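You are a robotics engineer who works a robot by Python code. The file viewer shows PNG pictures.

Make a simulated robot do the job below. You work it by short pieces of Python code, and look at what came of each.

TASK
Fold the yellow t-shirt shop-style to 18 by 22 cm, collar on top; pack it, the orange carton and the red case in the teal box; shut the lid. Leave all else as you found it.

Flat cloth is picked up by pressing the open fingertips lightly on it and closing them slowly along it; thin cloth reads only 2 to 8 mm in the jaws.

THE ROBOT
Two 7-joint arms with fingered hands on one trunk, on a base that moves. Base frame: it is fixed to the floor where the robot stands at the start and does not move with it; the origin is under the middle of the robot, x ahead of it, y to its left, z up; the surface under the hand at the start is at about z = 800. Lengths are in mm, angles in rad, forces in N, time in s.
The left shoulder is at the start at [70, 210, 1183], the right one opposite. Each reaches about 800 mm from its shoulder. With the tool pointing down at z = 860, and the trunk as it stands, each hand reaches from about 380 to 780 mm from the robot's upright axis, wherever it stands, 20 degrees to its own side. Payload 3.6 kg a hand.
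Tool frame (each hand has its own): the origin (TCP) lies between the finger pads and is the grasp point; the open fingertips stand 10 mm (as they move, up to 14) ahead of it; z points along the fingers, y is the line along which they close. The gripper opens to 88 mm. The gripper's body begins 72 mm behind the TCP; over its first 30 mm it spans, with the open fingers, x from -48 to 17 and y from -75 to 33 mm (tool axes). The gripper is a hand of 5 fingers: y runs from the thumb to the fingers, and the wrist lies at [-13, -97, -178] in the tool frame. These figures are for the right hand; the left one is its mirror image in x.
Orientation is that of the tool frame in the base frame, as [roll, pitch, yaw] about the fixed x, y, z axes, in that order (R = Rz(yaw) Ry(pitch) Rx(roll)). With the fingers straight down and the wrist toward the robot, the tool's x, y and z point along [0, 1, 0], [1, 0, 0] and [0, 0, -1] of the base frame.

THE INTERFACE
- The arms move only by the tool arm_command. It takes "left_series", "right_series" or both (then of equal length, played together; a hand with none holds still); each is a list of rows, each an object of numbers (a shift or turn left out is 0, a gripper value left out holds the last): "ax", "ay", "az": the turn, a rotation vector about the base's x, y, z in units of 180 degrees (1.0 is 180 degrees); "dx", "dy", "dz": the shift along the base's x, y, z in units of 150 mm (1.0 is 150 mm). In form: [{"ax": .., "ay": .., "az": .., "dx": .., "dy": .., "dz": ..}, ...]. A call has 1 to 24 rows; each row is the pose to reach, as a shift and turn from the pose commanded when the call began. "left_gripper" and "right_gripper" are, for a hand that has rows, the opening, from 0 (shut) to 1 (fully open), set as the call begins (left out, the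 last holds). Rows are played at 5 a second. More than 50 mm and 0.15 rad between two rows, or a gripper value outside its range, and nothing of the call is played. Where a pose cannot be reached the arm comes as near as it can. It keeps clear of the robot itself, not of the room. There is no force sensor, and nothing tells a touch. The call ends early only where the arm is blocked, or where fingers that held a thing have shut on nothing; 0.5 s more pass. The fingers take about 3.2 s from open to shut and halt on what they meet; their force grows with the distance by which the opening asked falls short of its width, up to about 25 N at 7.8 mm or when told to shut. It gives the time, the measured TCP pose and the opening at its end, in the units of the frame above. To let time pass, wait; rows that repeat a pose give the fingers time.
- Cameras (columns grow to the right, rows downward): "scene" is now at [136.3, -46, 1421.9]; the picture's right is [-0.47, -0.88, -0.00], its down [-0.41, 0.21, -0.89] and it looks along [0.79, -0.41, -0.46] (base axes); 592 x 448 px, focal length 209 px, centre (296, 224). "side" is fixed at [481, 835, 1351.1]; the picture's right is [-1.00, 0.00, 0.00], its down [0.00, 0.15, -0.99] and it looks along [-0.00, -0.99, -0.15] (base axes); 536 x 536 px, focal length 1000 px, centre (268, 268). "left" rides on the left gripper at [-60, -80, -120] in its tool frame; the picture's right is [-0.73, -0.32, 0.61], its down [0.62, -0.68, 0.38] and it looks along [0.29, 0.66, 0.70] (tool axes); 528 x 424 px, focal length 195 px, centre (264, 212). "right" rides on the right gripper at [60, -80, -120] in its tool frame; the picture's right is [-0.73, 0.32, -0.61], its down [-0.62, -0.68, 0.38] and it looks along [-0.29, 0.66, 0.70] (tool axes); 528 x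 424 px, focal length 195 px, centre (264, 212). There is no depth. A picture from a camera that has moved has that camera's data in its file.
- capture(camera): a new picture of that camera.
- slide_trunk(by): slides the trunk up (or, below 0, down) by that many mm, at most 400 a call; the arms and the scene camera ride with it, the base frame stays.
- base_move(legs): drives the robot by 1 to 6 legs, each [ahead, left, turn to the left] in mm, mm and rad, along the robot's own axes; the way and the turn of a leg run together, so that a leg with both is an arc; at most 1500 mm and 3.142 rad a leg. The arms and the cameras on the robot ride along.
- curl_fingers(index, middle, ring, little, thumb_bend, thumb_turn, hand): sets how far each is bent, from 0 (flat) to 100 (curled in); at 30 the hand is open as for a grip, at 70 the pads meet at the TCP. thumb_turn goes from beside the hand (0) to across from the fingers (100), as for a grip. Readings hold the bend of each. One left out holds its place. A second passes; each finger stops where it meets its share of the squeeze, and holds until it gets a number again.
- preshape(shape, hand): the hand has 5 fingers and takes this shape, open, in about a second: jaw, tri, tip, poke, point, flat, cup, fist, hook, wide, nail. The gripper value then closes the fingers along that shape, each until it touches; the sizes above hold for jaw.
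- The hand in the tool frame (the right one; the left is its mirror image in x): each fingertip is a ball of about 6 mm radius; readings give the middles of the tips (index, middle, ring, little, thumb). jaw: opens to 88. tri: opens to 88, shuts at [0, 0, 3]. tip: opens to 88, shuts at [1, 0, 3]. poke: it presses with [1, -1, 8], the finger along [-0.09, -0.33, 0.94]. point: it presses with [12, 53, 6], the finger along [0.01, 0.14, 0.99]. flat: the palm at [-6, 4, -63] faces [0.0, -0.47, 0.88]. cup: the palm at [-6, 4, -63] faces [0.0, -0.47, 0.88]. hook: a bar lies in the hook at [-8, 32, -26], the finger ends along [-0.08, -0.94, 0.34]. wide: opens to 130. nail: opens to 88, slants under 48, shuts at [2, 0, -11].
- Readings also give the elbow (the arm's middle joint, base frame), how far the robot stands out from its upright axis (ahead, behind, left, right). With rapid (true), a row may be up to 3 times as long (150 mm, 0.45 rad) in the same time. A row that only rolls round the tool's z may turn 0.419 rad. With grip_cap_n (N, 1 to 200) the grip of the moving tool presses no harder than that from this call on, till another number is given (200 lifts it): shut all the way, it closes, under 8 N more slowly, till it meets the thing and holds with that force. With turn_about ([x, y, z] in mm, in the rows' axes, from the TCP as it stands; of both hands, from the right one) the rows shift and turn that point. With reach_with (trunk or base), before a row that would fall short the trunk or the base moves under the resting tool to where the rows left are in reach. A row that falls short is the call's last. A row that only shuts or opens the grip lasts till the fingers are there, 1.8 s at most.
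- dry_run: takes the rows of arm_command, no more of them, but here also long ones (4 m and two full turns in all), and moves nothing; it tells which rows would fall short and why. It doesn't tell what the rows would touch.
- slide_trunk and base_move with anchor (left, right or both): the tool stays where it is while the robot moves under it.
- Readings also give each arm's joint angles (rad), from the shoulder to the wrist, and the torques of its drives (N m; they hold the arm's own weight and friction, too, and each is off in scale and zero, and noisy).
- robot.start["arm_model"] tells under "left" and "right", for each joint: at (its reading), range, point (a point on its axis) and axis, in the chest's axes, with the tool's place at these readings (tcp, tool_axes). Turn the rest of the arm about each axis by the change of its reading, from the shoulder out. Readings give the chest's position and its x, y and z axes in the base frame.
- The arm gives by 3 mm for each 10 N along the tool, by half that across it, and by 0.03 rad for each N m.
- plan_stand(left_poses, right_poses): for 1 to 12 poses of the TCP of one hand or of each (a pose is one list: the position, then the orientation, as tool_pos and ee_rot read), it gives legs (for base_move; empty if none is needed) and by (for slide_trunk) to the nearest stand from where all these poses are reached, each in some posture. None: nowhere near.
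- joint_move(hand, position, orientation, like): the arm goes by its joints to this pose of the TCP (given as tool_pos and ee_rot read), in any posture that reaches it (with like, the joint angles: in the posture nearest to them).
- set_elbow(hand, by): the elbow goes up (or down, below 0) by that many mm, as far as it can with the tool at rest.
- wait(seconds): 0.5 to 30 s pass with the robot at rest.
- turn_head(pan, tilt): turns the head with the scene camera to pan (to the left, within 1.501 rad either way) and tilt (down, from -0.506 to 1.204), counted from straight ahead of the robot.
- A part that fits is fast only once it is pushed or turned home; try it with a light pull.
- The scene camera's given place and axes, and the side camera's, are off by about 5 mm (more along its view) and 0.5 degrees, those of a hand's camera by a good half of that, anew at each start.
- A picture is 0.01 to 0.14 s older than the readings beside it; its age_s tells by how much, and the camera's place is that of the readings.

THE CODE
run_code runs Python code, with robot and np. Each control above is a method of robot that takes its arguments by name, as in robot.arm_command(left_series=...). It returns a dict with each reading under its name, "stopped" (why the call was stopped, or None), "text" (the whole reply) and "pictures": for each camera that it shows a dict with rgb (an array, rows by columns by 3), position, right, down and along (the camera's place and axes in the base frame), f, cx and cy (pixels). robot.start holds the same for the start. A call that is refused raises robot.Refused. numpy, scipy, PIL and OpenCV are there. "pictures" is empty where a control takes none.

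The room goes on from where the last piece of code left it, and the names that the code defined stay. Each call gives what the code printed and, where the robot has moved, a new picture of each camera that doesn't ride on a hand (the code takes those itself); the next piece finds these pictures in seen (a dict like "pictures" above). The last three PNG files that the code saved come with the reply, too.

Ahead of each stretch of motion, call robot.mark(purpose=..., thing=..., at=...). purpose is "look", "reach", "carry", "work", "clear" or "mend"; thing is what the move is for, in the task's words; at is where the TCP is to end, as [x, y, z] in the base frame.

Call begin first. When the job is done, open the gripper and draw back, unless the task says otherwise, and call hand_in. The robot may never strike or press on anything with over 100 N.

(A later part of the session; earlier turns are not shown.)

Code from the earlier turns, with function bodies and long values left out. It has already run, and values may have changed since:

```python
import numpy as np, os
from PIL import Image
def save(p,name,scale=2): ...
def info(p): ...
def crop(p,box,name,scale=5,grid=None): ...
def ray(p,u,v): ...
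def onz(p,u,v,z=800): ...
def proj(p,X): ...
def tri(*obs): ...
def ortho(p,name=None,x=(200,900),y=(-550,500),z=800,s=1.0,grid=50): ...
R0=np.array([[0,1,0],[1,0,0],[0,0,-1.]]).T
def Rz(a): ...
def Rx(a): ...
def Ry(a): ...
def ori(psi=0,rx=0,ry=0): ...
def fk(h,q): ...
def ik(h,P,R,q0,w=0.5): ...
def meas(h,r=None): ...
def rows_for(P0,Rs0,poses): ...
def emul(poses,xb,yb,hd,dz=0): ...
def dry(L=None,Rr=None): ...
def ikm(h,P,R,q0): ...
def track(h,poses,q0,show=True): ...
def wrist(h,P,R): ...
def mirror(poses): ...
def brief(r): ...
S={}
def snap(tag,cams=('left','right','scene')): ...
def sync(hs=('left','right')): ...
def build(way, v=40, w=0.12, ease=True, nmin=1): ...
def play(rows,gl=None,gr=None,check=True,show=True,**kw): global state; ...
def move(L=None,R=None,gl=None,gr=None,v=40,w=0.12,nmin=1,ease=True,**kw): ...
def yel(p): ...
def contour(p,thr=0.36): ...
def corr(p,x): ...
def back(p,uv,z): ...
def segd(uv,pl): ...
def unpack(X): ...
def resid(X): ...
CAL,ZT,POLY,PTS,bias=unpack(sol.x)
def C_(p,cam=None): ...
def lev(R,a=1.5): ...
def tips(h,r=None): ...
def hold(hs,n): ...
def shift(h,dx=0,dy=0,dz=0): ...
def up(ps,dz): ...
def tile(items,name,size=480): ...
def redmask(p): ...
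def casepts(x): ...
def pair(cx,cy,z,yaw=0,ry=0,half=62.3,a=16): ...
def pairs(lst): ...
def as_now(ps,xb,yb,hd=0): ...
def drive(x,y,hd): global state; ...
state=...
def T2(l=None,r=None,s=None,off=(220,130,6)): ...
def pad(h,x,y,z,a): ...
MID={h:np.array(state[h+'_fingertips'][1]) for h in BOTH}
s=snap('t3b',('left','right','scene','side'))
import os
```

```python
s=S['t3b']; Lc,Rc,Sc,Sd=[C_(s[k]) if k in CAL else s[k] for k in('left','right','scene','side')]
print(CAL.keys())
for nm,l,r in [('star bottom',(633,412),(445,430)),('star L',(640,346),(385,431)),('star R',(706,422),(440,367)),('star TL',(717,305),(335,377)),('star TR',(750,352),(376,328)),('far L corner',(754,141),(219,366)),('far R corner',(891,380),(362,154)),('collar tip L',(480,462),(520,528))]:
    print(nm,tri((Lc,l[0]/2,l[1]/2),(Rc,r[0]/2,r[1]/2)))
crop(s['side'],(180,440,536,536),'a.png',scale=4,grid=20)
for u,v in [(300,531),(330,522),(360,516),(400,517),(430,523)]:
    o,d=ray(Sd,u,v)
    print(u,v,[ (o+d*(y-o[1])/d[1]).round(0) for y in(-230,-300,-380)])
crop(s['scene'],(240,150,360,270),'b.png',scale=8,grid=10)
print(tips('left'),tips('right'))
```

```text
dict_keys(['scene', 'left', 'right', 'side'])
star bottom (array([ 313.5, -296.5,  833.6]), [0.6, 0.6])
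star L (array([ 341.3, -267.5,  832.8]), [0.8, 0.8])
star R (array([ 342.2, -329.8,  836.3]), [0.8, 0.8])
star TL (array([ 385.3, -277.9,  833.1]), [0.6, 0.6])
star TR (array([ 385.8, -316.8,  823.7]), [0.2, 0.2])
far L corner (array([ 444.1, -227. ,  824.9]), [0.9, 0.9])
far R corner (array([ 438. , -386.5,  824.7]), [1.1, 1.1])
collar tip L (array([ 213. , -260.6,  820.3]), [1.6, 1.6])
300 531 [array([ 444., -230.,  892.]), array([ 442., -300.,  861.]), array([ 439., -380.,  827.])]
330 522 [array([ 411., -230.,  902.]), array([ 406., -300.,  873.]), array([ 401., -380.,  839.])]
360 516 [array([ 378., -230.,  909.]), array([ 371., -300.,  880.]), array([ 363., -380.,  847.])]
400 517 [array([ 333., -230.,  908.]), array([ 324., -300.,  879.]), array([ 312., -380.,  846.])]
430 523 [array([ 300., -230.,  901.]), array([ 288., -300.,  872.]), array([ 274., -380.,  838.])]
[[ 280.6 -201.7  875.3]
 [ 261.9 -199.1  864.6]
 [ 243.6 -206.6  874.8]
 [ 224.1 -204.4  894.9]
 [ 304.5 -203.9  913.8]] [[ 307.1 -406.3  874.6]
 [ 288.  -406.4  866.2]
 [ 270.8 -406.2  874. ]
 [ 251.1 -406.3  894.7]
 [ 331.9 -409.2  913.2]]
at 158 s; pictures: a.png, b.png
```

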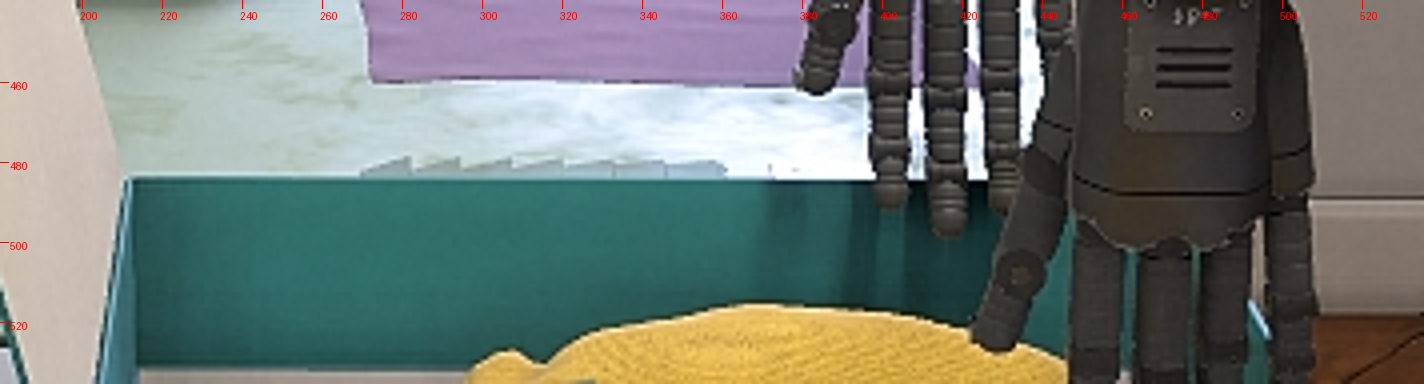

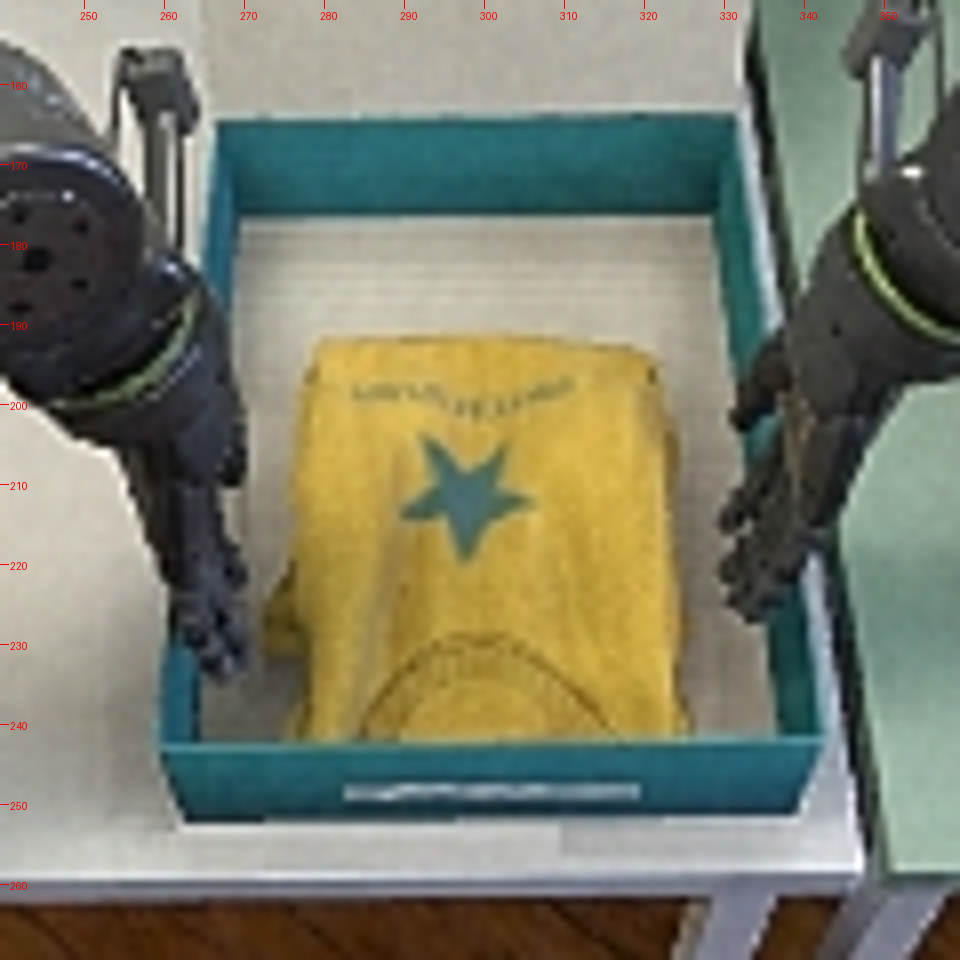

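```python
print(list(S.keys()))
for k in S:
    p=next(iter(S[k].values())); print(k,round(p['state'].get('time',-1),1) if 'state' in p else '', list(S[k].keys()))
crop(S['t3a']['left'],(190,0,440,270),'a.png',scale=4,grid=10)
crop(S['t3b']['left'],(210,50,460,290),'b.png',scale=4,grid=10)
crop(S['t3b']['right'],(90,60,340,290),'c.png',scale=4,grid=10)
```

```text
['a', 'b', 'c', 'd', 'e', 'f', 'g', 'h', 'i', 'j', 'k', 'l', 'm', 'n', 'o', 'p', 'q', 'r', 's', 't', 'u', 'v', 'w', 'x', 'y', 'z', 'A', 'B', 'C', 'D', 'E', 'F', 'G', 'H', 'I', 'J', 'K', 'L', 'M', 'N', 't3a', 't3b']
a -1 ['left', 'right', 'scene']
b -1 ['left', 'right', 'scene']
c -1 ['left', 'right', 'scene']
d -1 ['left', 'right', 'scene']
e -1 ['left', 'right', 'scene']
f -1 ['left', 'right', 'scene']
g -1 ['left', 'right', 'scene']
h -1 ['left', 'right', 'scene', 'side']
i -1 ['left', 'right', 'scene']
j -1 ['left', 'right', 'scene']
k -1 ['left', 'right', 'scene']
l -1 ['left', 'right', 'scene']
m -1 ['left', 'right', 'scene']
n -1 ['left', 'right', 'scene']
o -1 ['left', 'right', 'scene']
p -1 ['left', 'right', 'scene']
q -1 ['left', 'right', 'scene']
r -1 ['left', 'right', 'scene']
s -1 ['left', 'right', 'scene']
t -1 ['left', 'right', 'scene']
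u -1 ['left', 'right', 'scene']
v -1 ['left', 'right', 'scene']
w -1 ['left', 'right', 'scene']
x -1 ['scene']
y -1 ['left', 'right', 'scene']
z -1 ['left', 'right', 'scene']
A -1 ['left', 'right', 'scene']
B -1 ['left', 'right', 'scene', 'side']
C -1 ['left', 'right', 'scene', 'side']
D -1 ['left', 'right', 'scene', 'side']
E -1 ['left', 'right', 'scene', 'side']
F -1 ['left', 'right', 'scene']
G -1 ['left', 'right', 'scene']
H -1 ['left', 'right', 'scene']
I -1 ['left', 'right', 'scene']
J -1 ['left', 'right', 'scene']
K -1 ['left', 'right', 'scene']
L -1 ['left', 'right', 'scene']
M -1 ['left', 'right', 'scene']
N -1 ['left', 'right', 'scene']
t3a -1 ['left', 'right', 'scene', 'side']
t3b -1 ['left', 'right', 'scene', 'side']
at 158 s; pictures: a.png, b.png, c.png
```

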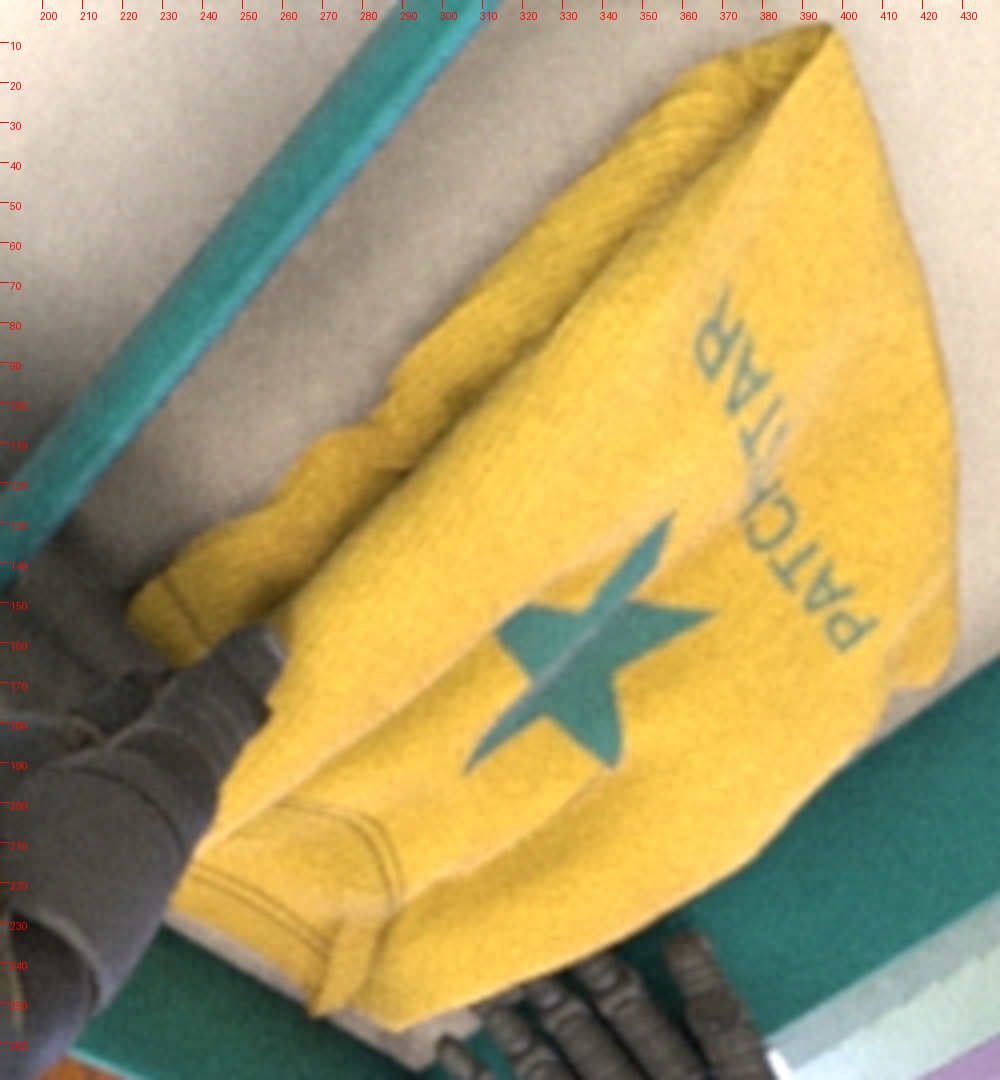

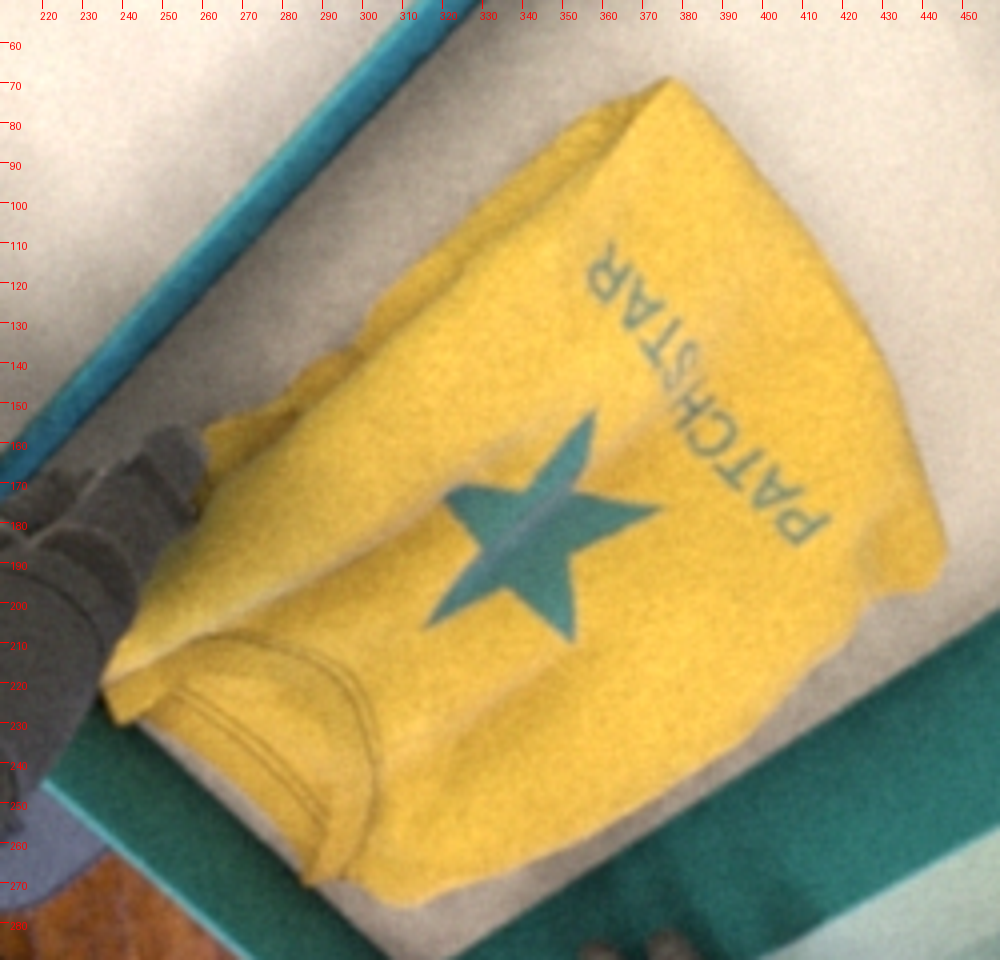

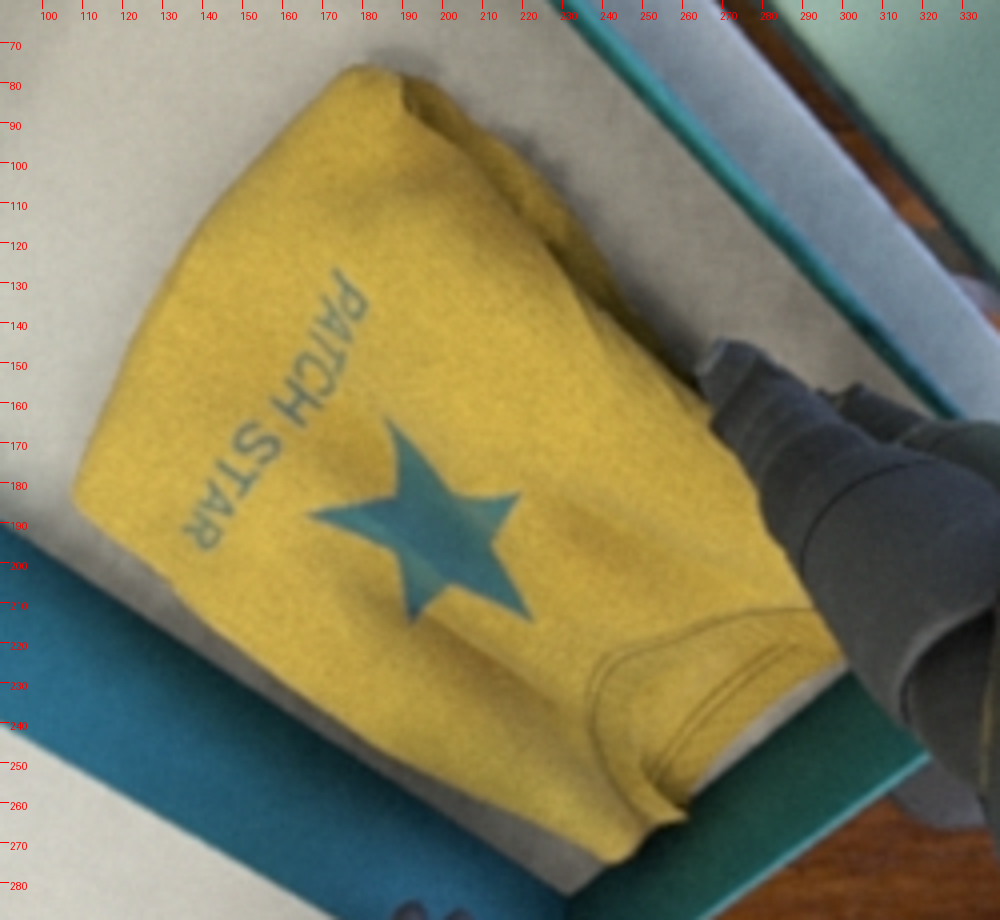

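```python
robot.mark(purpose='work',thing='yellow t-shirt',at=[float(v) for v in pad('left',299,-238,810,74)[0]])
move(L=[pad('left',290,-196,852,56),pad('left',299,-194,826,55),pad('left',299,-195,811,55),pad('left',299,-215,810,64),pad('left',299,-238,810,74)],
     R=[pad('right',312,-392,868,72),pad('right',328,-378,858,80),pad('right',332,-373,840,84),pad('right',332,-371,828,85),pad('right',332,-371,825,85)],v=16)
s=snap('t4a',('left','right','scene','side'))
save(s['left'],'a.png'); save(s['right'],'b.png'); crop(s['scene'],(240,150,360,270),'c.png',scale=8,grid=10)
print(tips('left'),tips('right'))
```

```text
t 160.2 stopped None base [-213.8, -297.1, -0.001] chest [-208.1, -298.9, 1253.0]
  left [307.8, -282.1, 892.1] [-1.854, -0.003, 3.14] open 80.7 q [1.133, 0.593, -1.607, 1.438, 1.778, -0.798, 2.178] tq [15.76, 1.87, 5.49, 2.74, 0.29, 0.25, 0.17]
  right [340.9, -345.3, 914.2] [-1.648, 0.001, 0.002] open 80.7 q [1.021, 0.613, -1.396, 1.246, 2.054, -0.902, 1.794] tq [12.76, 2.41, 5.29, 2.12, 0.26, 0.14, -0.01]
[[ 317.5 -238.7  820.3]
 [ 298.4 -240.6  810.1]
 [ 280.  -243.5  819.7]
 [ 261.  -235.7  840.2]
 [ 341.6 -230.4  857.9]] [[ 350.8 -372.3  834.4]
 [ 331.7 -369.4  826.6]
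 [ 314.5 -372.1  834.1]
 [ 294.8 -379.6  853.4]
 [ 375.6 -388.7  869.5]]
at 162 s; pictures: scene, side, a.png, b.png, c.png
```

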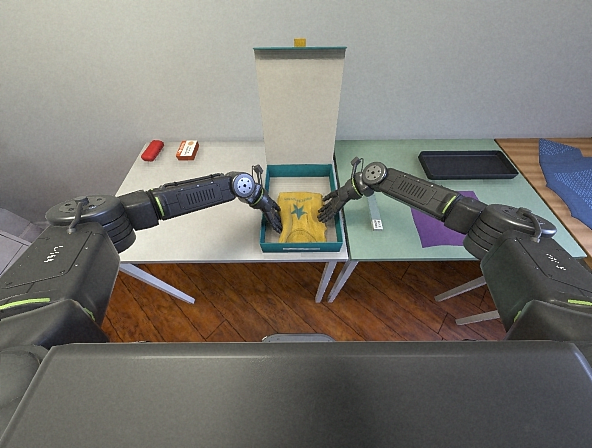

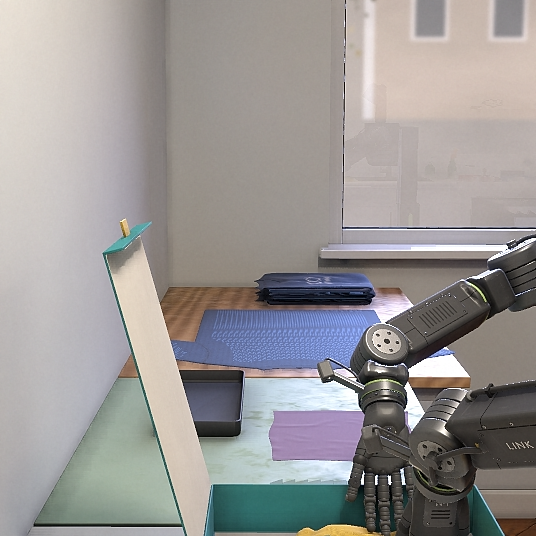

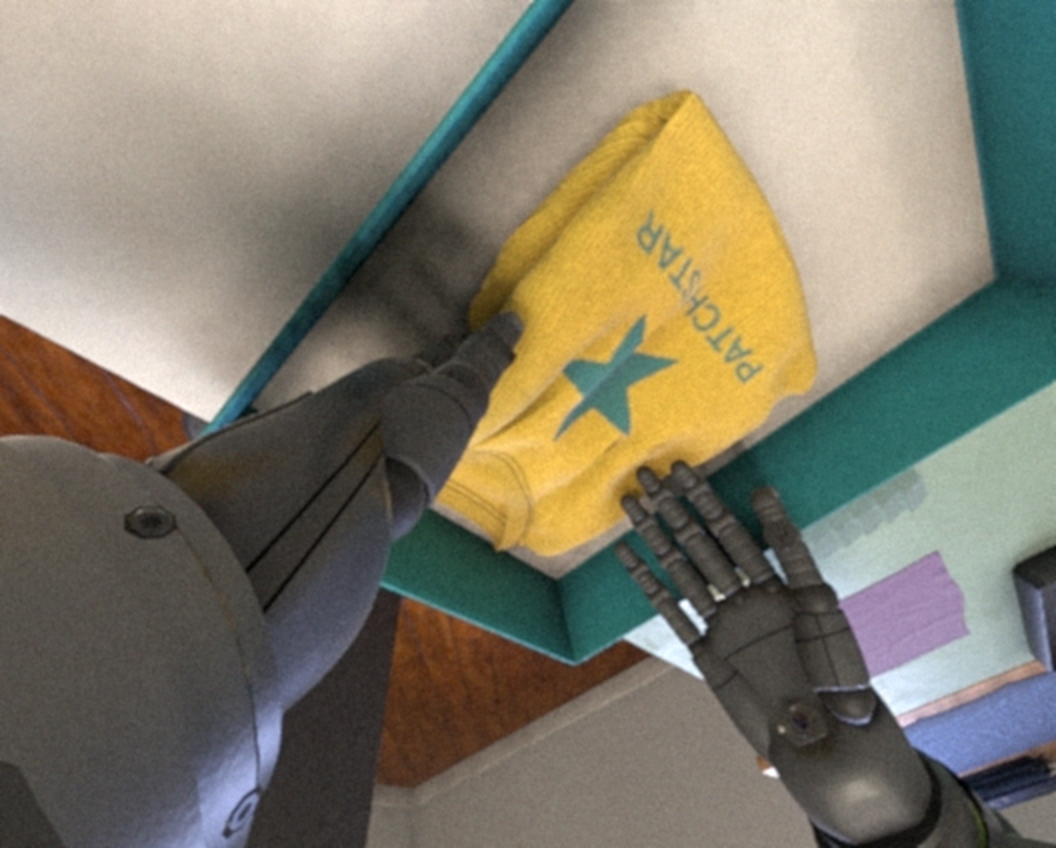

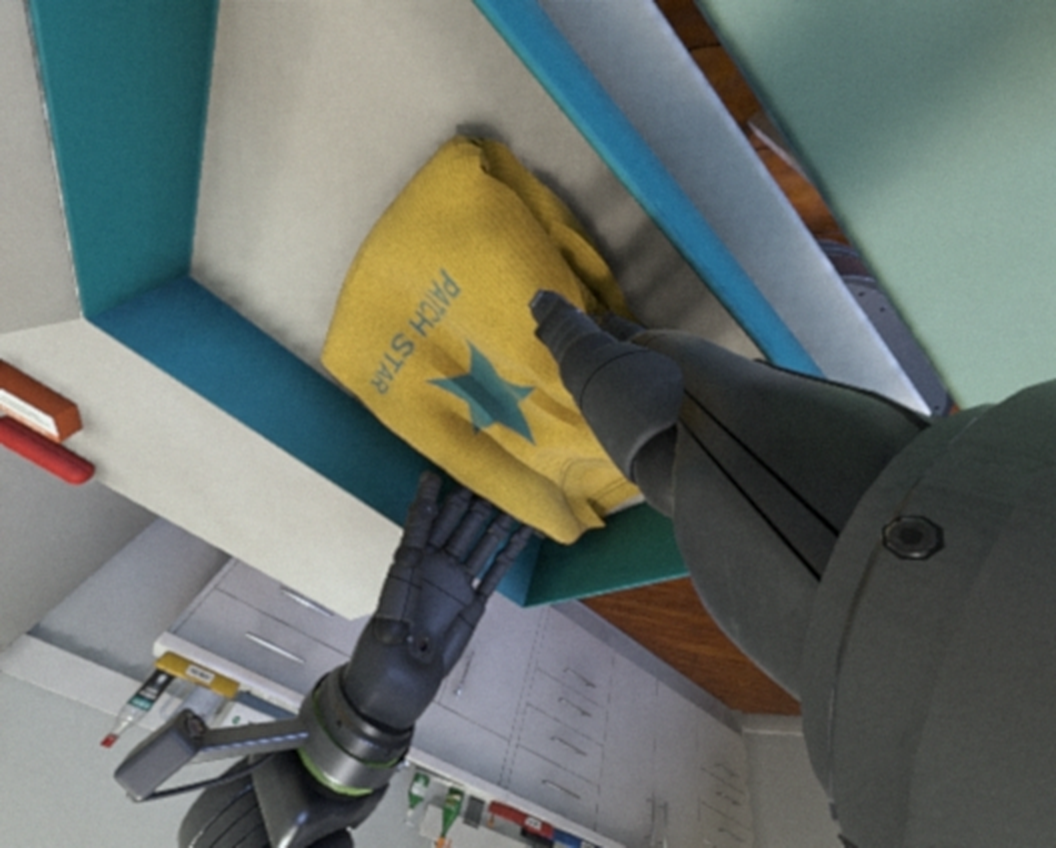

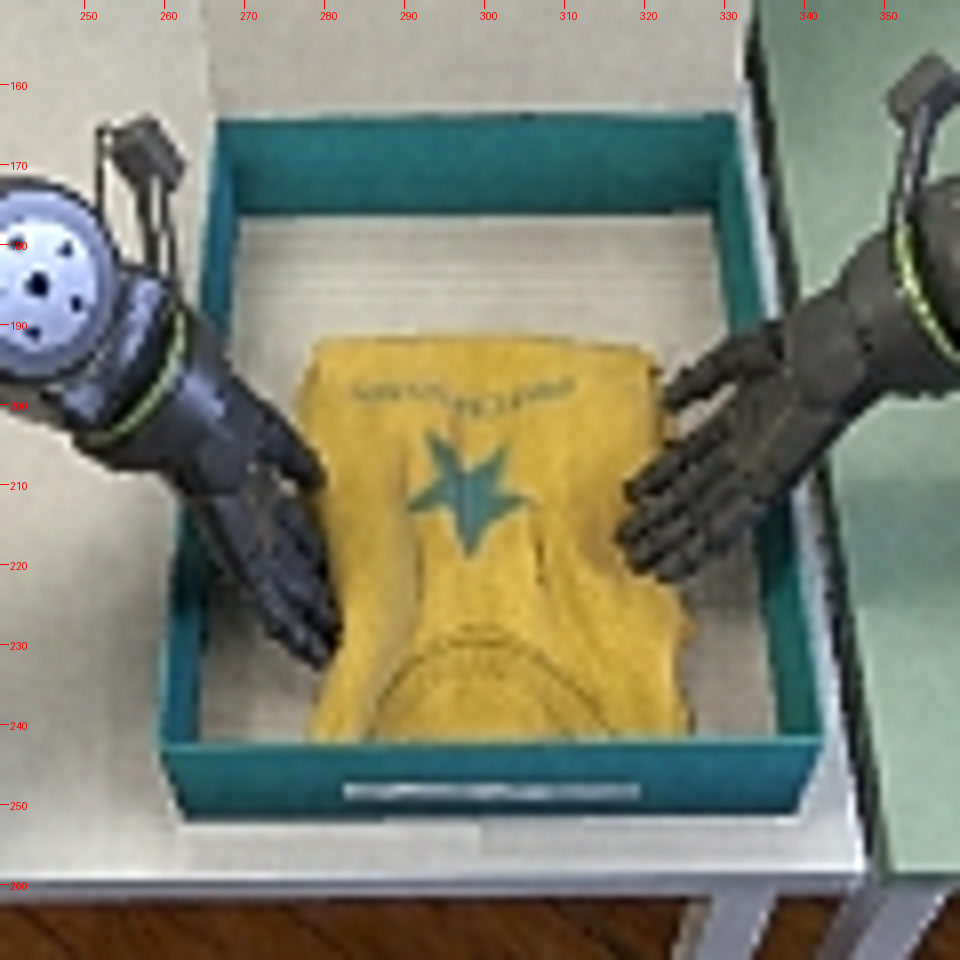

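```python
robot.mark(purpose='work',thing='yellow t-shirt',at=[float(v) for v in pad('left',328,-246,826,85)[0]])
move(L=[pad('left',299,-222,815,70),pad('left',305,-212,838,70),pad('left',318,-226,864,78),pad('left',328,-243,852,84),pad('left',328,-246,826,85)],v=18)
robot.mark(purpose='clear',thing='yellow t-shirt',at=[float(v) for v in pad('left',335,-215,900,70)[0]])
move(L=[pad('left',328,-242,850,84),pad('left',335,-215,900,70)],R=[pad('right',332,-375,850,84),pad('right',335,-398,900,70)],v=28)
def look3(tag,z=815,x=(170,600),y=(-480,-130)):
    s=snap(tag,('left','right','scene','side')); ims=[]
    for k in('left','right','scene'):
        ortho(C_(s[k]),'/tmp/o.png',x=x,y=y,z=z,s=1.5,grid=20); ims.append(np.array(Image.open('/tmp/o.png')))
    Image.fromarray(np.hstack(ims)).save('c.png'); return s
s=look3('t4b')
crop(s['scene'],(240,150,360,270),'b.png',scale=8,grid=10)
Image.fromarray(np.hstack([s['left']['rgb'],s['right']['rgb']]).astype(np.uint8)).resize((1584,636),Image.LANCZOS).save('a.png')
```

```text
t 164.4 stopped None base [-213.8, -297.1, -0.001] chest [-208.1, -298.8, 1253.0]
  left [337.1, -273.3, 914.7] [-1.656, -0.003, -3.138] open 80.7 q [1.045, 0.583, -1.443, 1.276, 2.032, -0.853, 1.861] tq [14.76, 1.25, 5.08, 2.43, 0.27, 0.15, 0.24]
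  right [340.9, -345.4, 914.3] [-1.648, 0.001, 0.003] open 80.7 q [1.021, 0.613, -1.398, 1.248, 2.054, -0.902, 1.794] tq [12.18, 1.42, 5.48, 1.53, 0.32, 0.11, -0.05]
t 166.1 stopped None base [-213.8, -297.2, -0.001] chest [-207.8, -298.8, 1254.1]
  left [344.3, -264.6, 978.6] [-1.92, 0.001, 3.14] open 80.7 q [1.316, 0.613, -1.567, 1.443, 1.822, -0.995, 2.248] tq [16.68, 0.68, 6.27, 1.2, 0.25, 0.12, 0.18]
  right [343.8, -351.0, 979.2] [-1.902, 0.001, -0.002] open 80.7 q [1.302, 0.663, -1.553, 1.456, 1.848, -1.0, 2.203] tq [13.5, 0.7, 6.08, 1.09, 0.15, 0.14, 0.04]
at 166 s; pictures: scene, side, c.png, b.png, a.png
```

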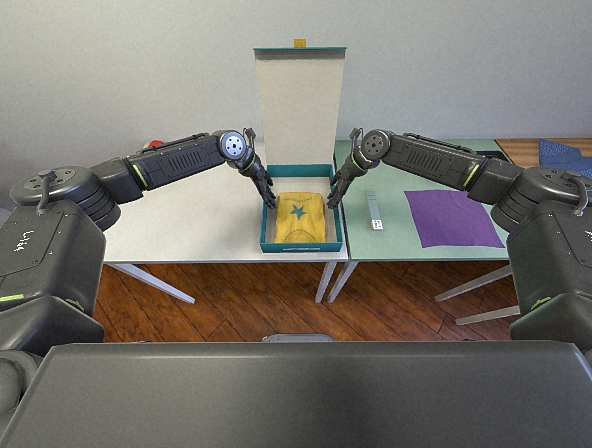

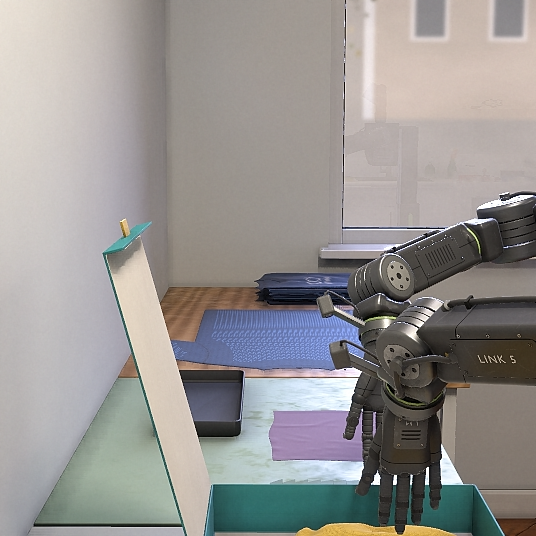

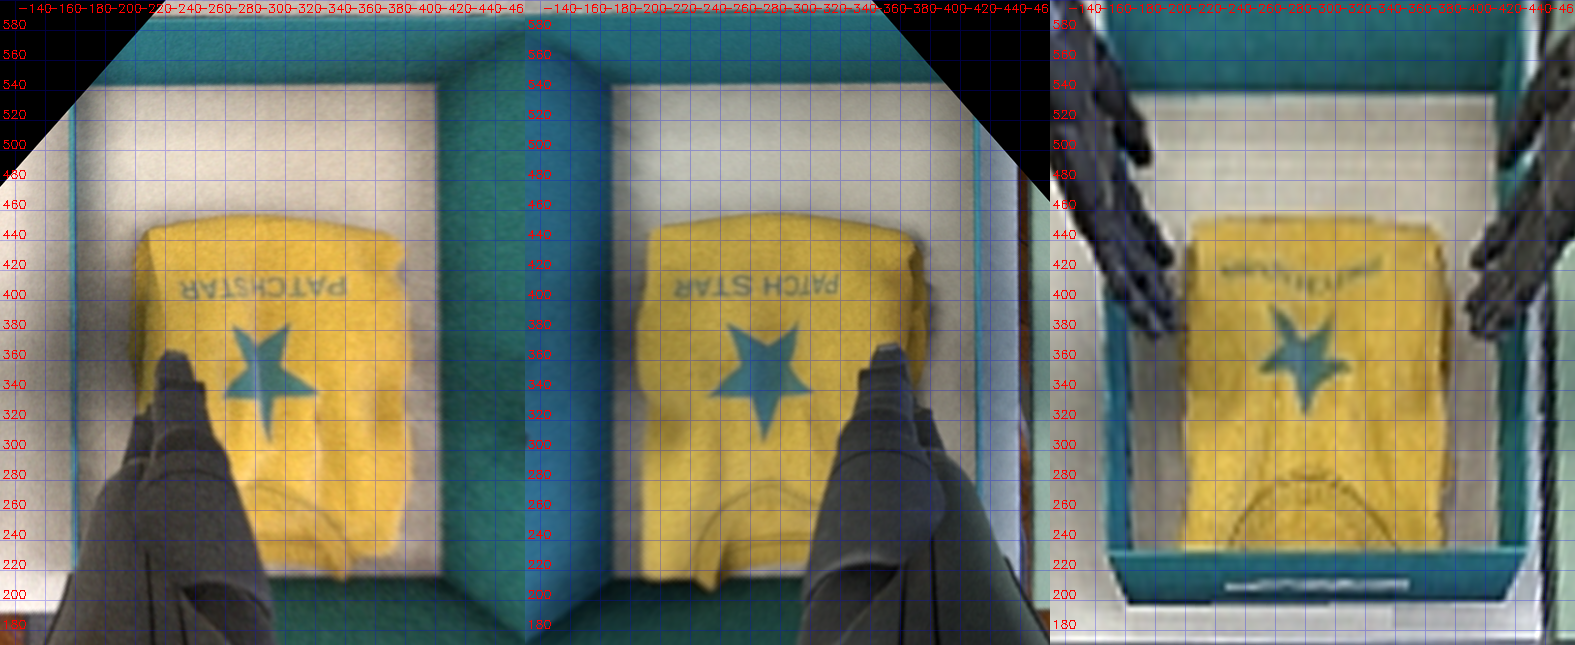

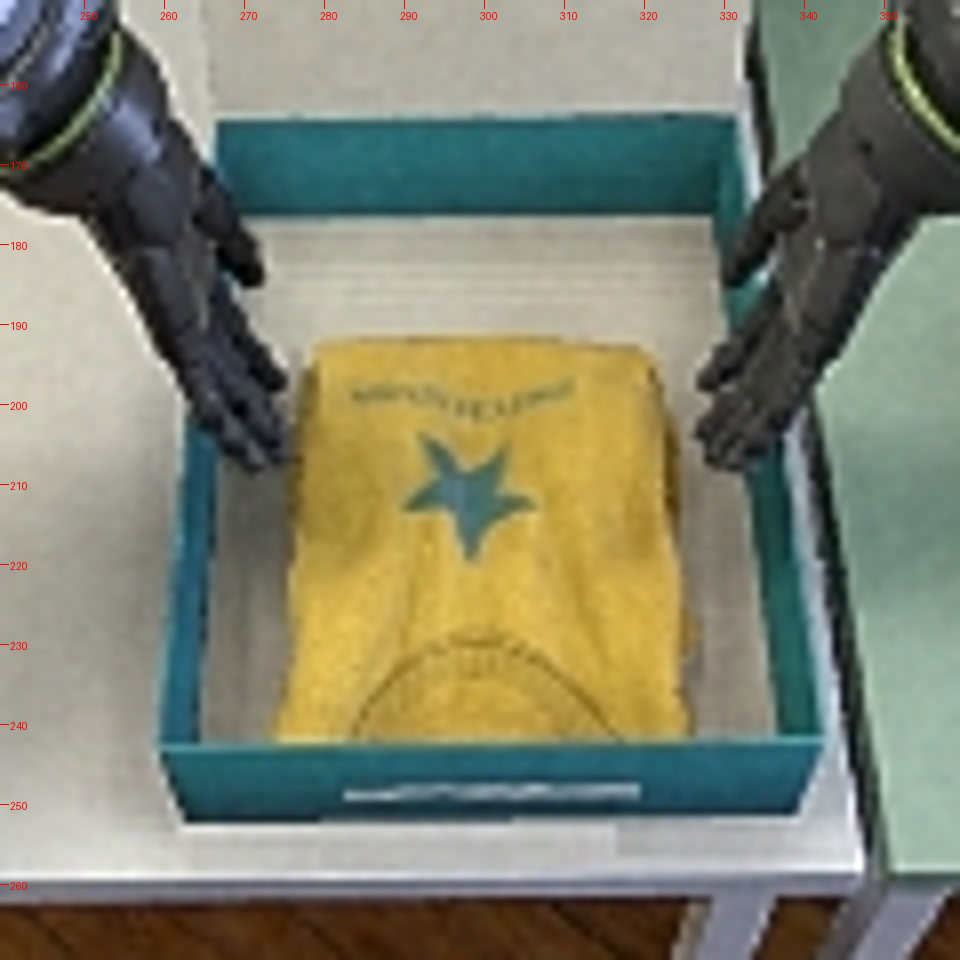

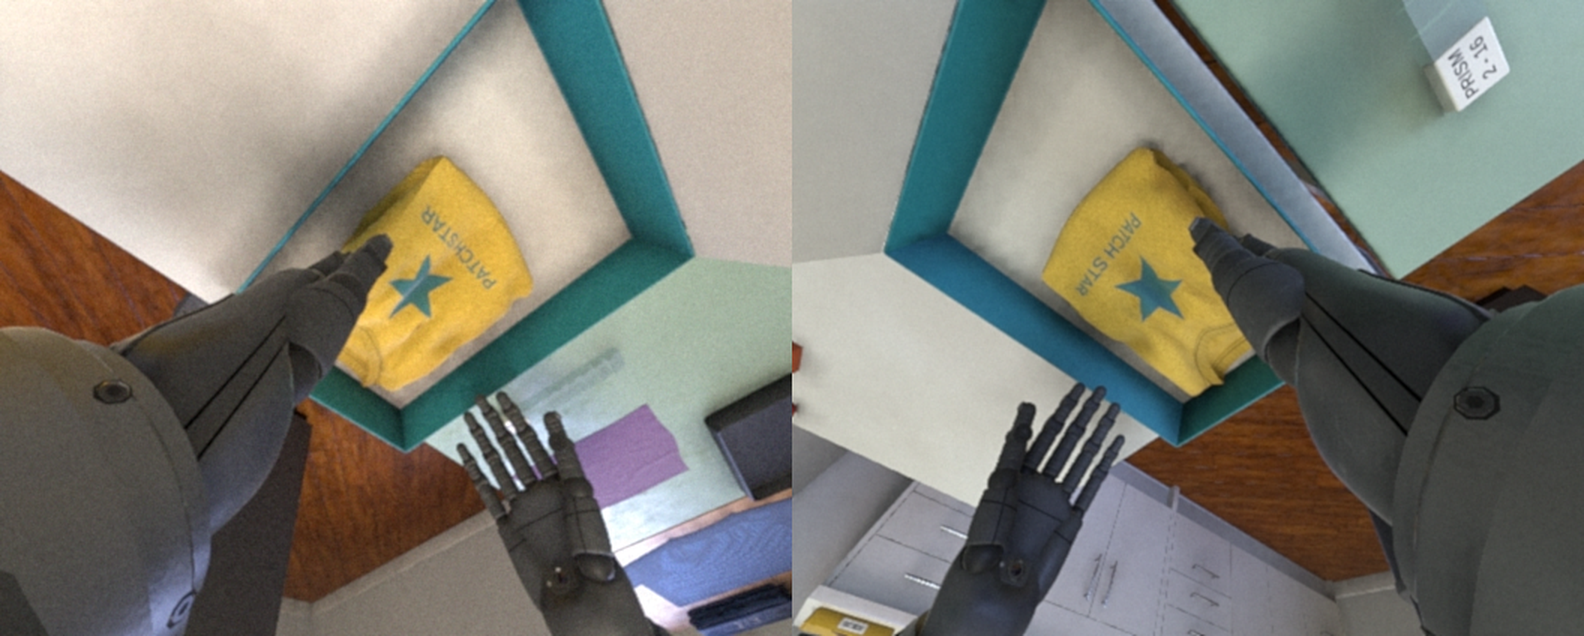

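```python
am=robot.start['arm_model']
for h in('left','right'): print([ [round(v,2) for v in j['range']] for j in am[h]['joints']] if 'joints' in am[h] else am[h].keys())
TIPS={h:(tips(h)-meas(h)[0])@meas(h)[1] for h in('left','right')}
print({h:TIPS[h].round(0).tolist() for h in TIPS})
def pad2(h,x,y,z,lean,side,yaw=0):
    sg=-1 if h=='left' else 1
    R_=Rz(-sg*yaw*-1 if False else (yaw if h=='left' else -yaw))@Rx(sg*side)@Ry(52-lean)@R0
    return (np.array([x,y,z],float)-R_@MID[h],R_)
for lean,side,yaw in [(20,30,0),(20,30,15),(30,30,0),(15,30,20),(25,25,25),(10,35,30)]:
    Ls=[pad2('left',420,-250,900,lean,side,(yaw+60)/2),pad2('left',478,-272,850,lean,side,yaw),pad2('left',472,-272,810,lean,side,yaw),pad2('left',425,-272,810,lean,side,yaw)]
    Rs=[pad2('right',420,-364,900,lean,side,(yaw+60)/2),pad2('right',478,-342,850,lean,side,yaw),pad2('right',472,-342,810,lean,side,yaw),pad2('right',425,-342,810,lean,side,yaw)]
    print(lean,side,yaw,(Ls[2][0]+TIPS['left']@Ls[2][1].T).round(0).tolist(),'wrist',wrist('left',*Ls[2]).round(0),'cam',(Ls[2][0]+Ls[2][1]@[-60,-80,-120]).round(0))
    print('   ',dry(Ls,Rs)[:400])
```

```text
dict_keys(['at', 'range', 'point', 'axis', 'slides', 'tcp', 'tool_axes'])
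dict_keys(['at', 'range', 'point', 'axis', 'slides', 'tcp', 'tool_axes'])
{'left': [[-10.0, 81.0, -22.0], [9.0, 89.0, -16.0], [27.0, 79.0, -18.0], [47.0, 63.0, -30.0], [-34.0, 47.0, -40.0]], 'right': [[10.0, 82.0, -21.0], [-10.0, 89.0, -17.0], [-26.0, 82.0, -20.0], [-46.0, 63.0, -29.0], [35.0, 48.0, -40.0]]}
20 30 0 [[465.0, -284.0, 827.0], [469.0, -272.0, 810.0], [461.0, -253.0, 806.0], [454.0, -227.0, 813.0], [446.0, -288.0, 868.0]] wrist [ 397. -151. 1012.] cam [ 381. -243.  998.]
    every row is in reach
left fingertips at the last pose, as now bent (base frame): [[418.0, -284.0, 827.0], [422.0, -272.0, 810.0], [414.0, -254.0, 806.0], [407.0, -227.0, 814.0], [400.0, -288.0, 868.0]]
right fingertips at the last pose, as now bent (base frame): [[420.0, -329.0, 827.0], [425.0, -342.0, 811.0], [421.0, -360.0, 807.0], [411.0, -386.0, 813.0], [402.0, -325.0, 868.0]]
20 30 15 [[468.0, -285.0, 827.0], [469.0, -273.0, 810.0], [457.0, -257.0, 806.0], [443.0, -233.0, 813.0], [451.0, -294.0, 868.0]] wrist [ 368. -174. 1012.] cam [ 376. -268.  998.]
    every row is in reach
left fingertips at the last pose, as now bent (base frame): [[421.0, -286.0, 827.0], [422.0, -273.0, 810.0], [409.0, -257.0, 806.0], [396.0, -234.0, 814.0], [405.0, -294.0, 868.0]]
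right fingertips at the last pose, as now bent (base frame): [[424.0, -328.0, 827.0], [425.0, -342.0, 811.0], [416.0, -359.0, 807.0], [400.0, -381.0, 813.0], [407.0, -320.0, 868.0]]
30 30 0 [[464.0, -285.0, 825.0], [469.0, -272.0, 809.0], [460.0, -254.0, 805.0], [450.0, -228.0, 810.0], [439.0, -290.0, 863.0]] wrist [ 357. -159.  997.] cam [ 351. -252.  982.]
    every row is in reach
left fingertips at the last pose, as now bent (base frame): [[416.0, -285.0, 826.0], [422.0, -272.0, 809.0], [413.0, -255.0, 804.0], [403.0, -229.0, 811.0], [393.0, -291.0, 864.0]]
right fingertips at the last pose, as now bent (base frame): [[419.0, -328.0, 826.0], [425.0, -342.0, 811.0], [420.0, -360.0, 806.0], [407.0, -384.0, 811.0], [395.0, -323.0, 864.0]]
15 30 20 [[470.0, -285.0, 827.0], [469.0, -273.0, 810.0], [456.0, -258.0, 807.0], [441.0, -234.0, 814.0], [456.0, -294.0, 870.0]] wrist [ 379. -174. 1017.] cam [ 390. -267. 1004.]
    every row is in reach
left fingertips at the last pose, as now bent (base frame): [[423.0, -286.0, 827.0], [422.0, -273.0, 810.0], [408.0, -258.0, 807.0], [395.0, -235.0, 815.0], [410.0, -294.0, 870.0]]
right fingertips at the last pose, as now bent (base frame): [[426.0, -328.0, 827.0], [425.0, -342.0, 811.0], [415.0, -358.0, 808.0], [399.0, -380.0, 814.0], [412.0, -320.0, 869.0]]
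25 25 25 [[471.0, -288.0, 825.0], [469.0, -273.0, 809.0], [454.0, -260.0, 807.0], [435.0, -240.0, 815.0], [455.0, -304.0, 864.0]] wrist [ 343. -222. 1015.] cam [ 372. -309.  992.]
    every row is in reach
left fingertips at the last pose, as now bent (base frame): [[424.0, -288.0, 825.0], [422.0, -274.0, 810.0], [407.0, -260.0, 807.0], [388.0, -241.0, 816.0], [408.0, -304.0, 864.0]]
right fingertips at the last pose, as now bent (base frame): [[426.0, -326.0, 825.0], [425.0, -341.0, 811.0], [413.0, -356.0, 808.0], [392.0, -374.0, 816.0], [411.0, -310.0, 864.0]]
10 35 30 [[472.0, -283.0, 828.0], [469.0, -273.0, 810.0], [454.0, -260.0, 806.0], [437.0, -238.0, 811.0], [461.0, -289.0, 872.0]] wrist [ 371. -164. 1008.] cam [ 394. -256. 1005.]
    every row is in reach
left fingertips at the last pose, as now bent (base frame): [[425.0, -284.0, 829.0], [422.0, -274.0, 810.0], [407.0, -260.0, 806.0], [390.0, -238.0, 812.0], [414.0, -289.0, 872.0]]
right fingertips at the last pose, as now bent (base frame): [[428.0, -331.0, 829.0], [425.0, -342.0, 811.0], [413.0, -356.0, 806.0], [394.0, -376.0, 811.0], [417.0, -326.0, 872.0]]
at 166 s; pictures: scene, side
```

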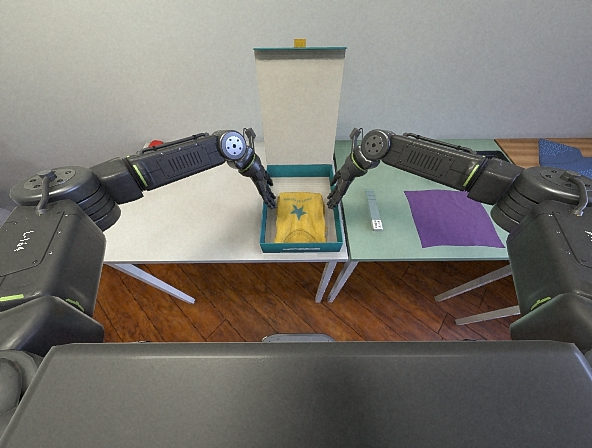

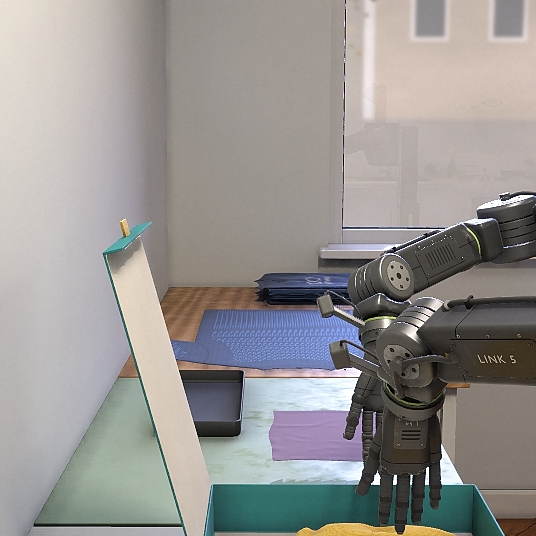

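```python
ax_t=np.array([0,np.sin(np.radians(52)),np.cos(np.radians(52))])
for lean,side,yaw in [(25,27,-22),(22,27,-25),(18,27,-22),(25,24,-25)]:
    Ls=[pad2('left',420,-245,900,lean,side,20),pad2('left',478,-274,850,lean,side,yaw),pad2('left',474,-274,812,lean,side,yaw),pad2('left',425,-274,812,lean,side,yaw)]
    Rs=[pad2('right',420,-369,900,lean,side,20),pad2('right',478,-339,850,lean,side,yaw),pad2('right',474,-339,812,lean,side,yaw),pad2('right',425,-339,812,lean,side,yaw)]
    for h,ps in(('left',Ls),('right',Rs)):
        P,R_=ps[2]; T=P+TIPS[h]@R_.T; d=-R_@ax_t
        print(lean,side,yaw,h,T.round(0).tolist(),'little at rim',(T[3]+d*(868-T[3][2])/d[2]).round(0),'cam',(P+R_@[-60 if h=='left' else 60,-80,-120]).round(0))
    print('   ',dry(Ls,Rs)[:200].split('\n')[0])
```

```text
25 27 -22 left [[462.0, -283.0, 827.0], [471.0, -273.0, 811.0], [470.0, -253.0, 809.0], [472.0, -225.0, 816.0], [439.0, -282.0, 867.0]] little at rim [ 457. -190.  868.] cam [ 381. -220.  993.]
25 27 -22 right [[464.0, -328.0, 826.0], [474.0, -339.0, 812.0], [476.0, -358.0, 810.0], [474.0, -385.0, 815.0], [441.0, -329.0, 867.0]] little at rim [ 458. -421.  868.] cam [ 383. -392.  993.]
    left hand would fall short: row 2, 3 (row 2: the arm is stretched; short by 5.0 mm and 0.035 rad; another posture of the arm reaches the last pose; with reach_with the robot looks for a place from whi
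22 27 -25 left [[462.0, -283.0, 828.0], [471.0, -273.0, 812.0], [472.0, -253.0, 809.0], [476.0, -225.0, 817.0], [441.0, -280.0, 868.0]] little at rim [ 466. -192.  868.] cam [ 393. -217.  998.]
22 27 -25 right [[464.0, -328.0, 827.0], [474.0, -339.0, 812.0], [478.0, -357.0, 810.0], [478.0, -385.0, 816.0], [443.0, -330.0, 868.0]] little at rim [ 467. -419.  868.] cam [ 395. -395.  998.]
    left hand would fall short: row 2, 3 (row 2: the arm is stretched; short by 15.0 mm and 0.14 rad; another posture of the arm reaches the last pose; with reach_with the robot looks for a place from whi
18 27 -22 left [[463.0, -283.0, 828.0], [471.0, -273.0, 812.0], [471.0, -253.0, 810.0], [475.0, -226.0, 818.0], [445.0, -282.0, 870.0]] little at rim [ 468. -195.  868.] cam [ 403. -223. 1004.]
18 27 -22 right [[465.0, -328.0, 827.0], [474.0, -339.0, 812.0], [477.0, -358.0, 810.0], [477.0, -385.0, 817.0], [446.0, -328.0, 869.0]] little at rim [ 469. -416.  868.] cam [ 405. -389. 1004.]
    left hand would fall short: row 2, 3 (row 2: the arm is stretched; short by 20.0 mm and 0.157 rad; another posture of the arm reaches the last pose; with reach_with the robot looks for a place from wh
25 24 -25 left [[461.0, -283.0, 827.0], [471.0, -273.0, 811.0], [471.0, -252.0, 809.0], [474.0, -226.0, 818.0], [438.0, -282.0, 866.0]] little at rim [ 461. -195.  868.] cam [ 380. -224.  994.]
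25 24 -25 right [[463.0, -328.0, 826.0], [474.0, -339.0, 812.0], [477.0, -358.0, 811.0], [476.0, -385.0, 818.0], [440.0, -328.0, 865.0]] little at rim [ 462. -416.  868.] cam [ 382. -388.  994.]
    left hand would fall short: row 2, 3 (row 2: the arm is stretched; short by 6.0 mm and 0.035 rad; another posture of the arm reaches the last pose; with reach_with the robot looks for a place from whi
at 166 s; pictures: scene, side
```

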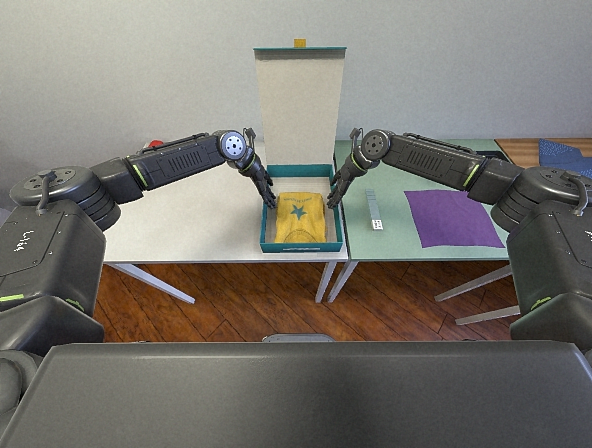

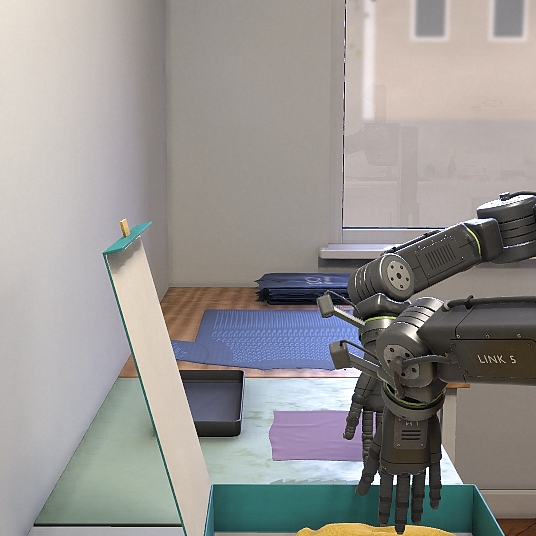

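```python
LEAN,SIDE,YAW=18,25,-22
def nose(x,z,dl=0): return pad2('left',x+2,-275,z,LEAN,SIDE,YAW),pad2('right',x-1,-338,z,LEAN,SIDE,YAW)
Ls=[pad2('left',455,-245,890,10,20,25),nose(480,850)[0],nose(474,812)[0],nose(425,812)[0]]
Rs=[pad2('right',455,-369,890,10,20,25),nose(480,850)[1],nose(474,812)[1],nose(425,812)[1]]
robot.mark(purpose='reach',thing='yellow t-shirt',at=[float(v) for v in nose(474,812)[0][0]])
drive(-123.8,-297.1,-0.001)
print(dry(Ls,Rs)[:300])
move(L=Ls[:2],R=Rs[:2],v=35,w=0.13)
s=look3('t5a',z=802)
Image.fromarray(np.hstack([s['left']['rgb'],s['right']['rgb']]).astype(np.uint8)).resize((1584,636),Image.LANCZOS).save('a.png')
print(tips('left'),tips('right'))
```

```text
t 168.1 stopped None base [-123.0, -299.3, 0.006] chest [-119.4, -298.6, 1254.1]
  left [432.7, -263.2, 979.4] [-1.918, 0.002, -3.14] open 80.7 q [1.316, 0.613, -1.567, 1.443, 1.824, -0.995, 2.246] tq [15.65, 0.55, 6.33, 1.23, 0.3, 0.1, 0.2]
  right [432.6, -349.6, 980.1] [-1.902, 0.0, 0.002] open 80.7 q [1.302, 0.663, -1.552, 1.454, 1.85, -1.0, 2.201] tq [12.58, 0.5, 6.37, 0.94, 0.24, 0.18, -0.04]
every row is in reach
left fingertips at the last pose, as now bent (base frame): [[416.0, -285.0, 827.0], [425.0, -274.0, 811.0], [425.0, -253.0, 810.0], [429.0, -227.0, 819.0], [398.0, -285.0, 868.0]]
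right fingertips at the last pose, as now bent (base frame): [[415.0, -327.0, 827.0], [424.0, -33
t 171.9 stopped None base [-123.0, -299.3, 0.006] chest [-118.1, -298.6, 1253.4]
  left [405.5, -236.5, 886.3] [-2.548, 0.44, 1.191] open 80.7 q [1.218, 0.387, -1.573, 1.052, 1.789, -1.134, 0.164] tq [17.19, 0.1, 4.95, 1.4, 0.21, 0.15, 0.18]
  right [404.3, -375.8, 885.6] [-2.55, -0.441, 1.955] open 80.7 q [1.194, 0.438, -1.531, 1.082, 1.763, -1.154, 0.152] tq [13.6, 0.31, 5.55, 1.01, 0.27, 0.23, -0.09]
[[ 471.5 -284.9  865.7]
 [ 479.8 -274.   849.7]
 [ 479.7 -253.6  848.2]
 [ 483.5 -226.9  857. ]
 [ 452.5 -285.   907. ]] [[ 470.  -326.6  864.3]
 [ 479.5 -338.3  849.4]
 [ 482.4 -356.8  848.4]
 [ 482.1 -384.3  856.1]
 [ 451.1 -326.   906.2]]
at 172 s; pictures: scene, side, o.png, c.png, a.png
```

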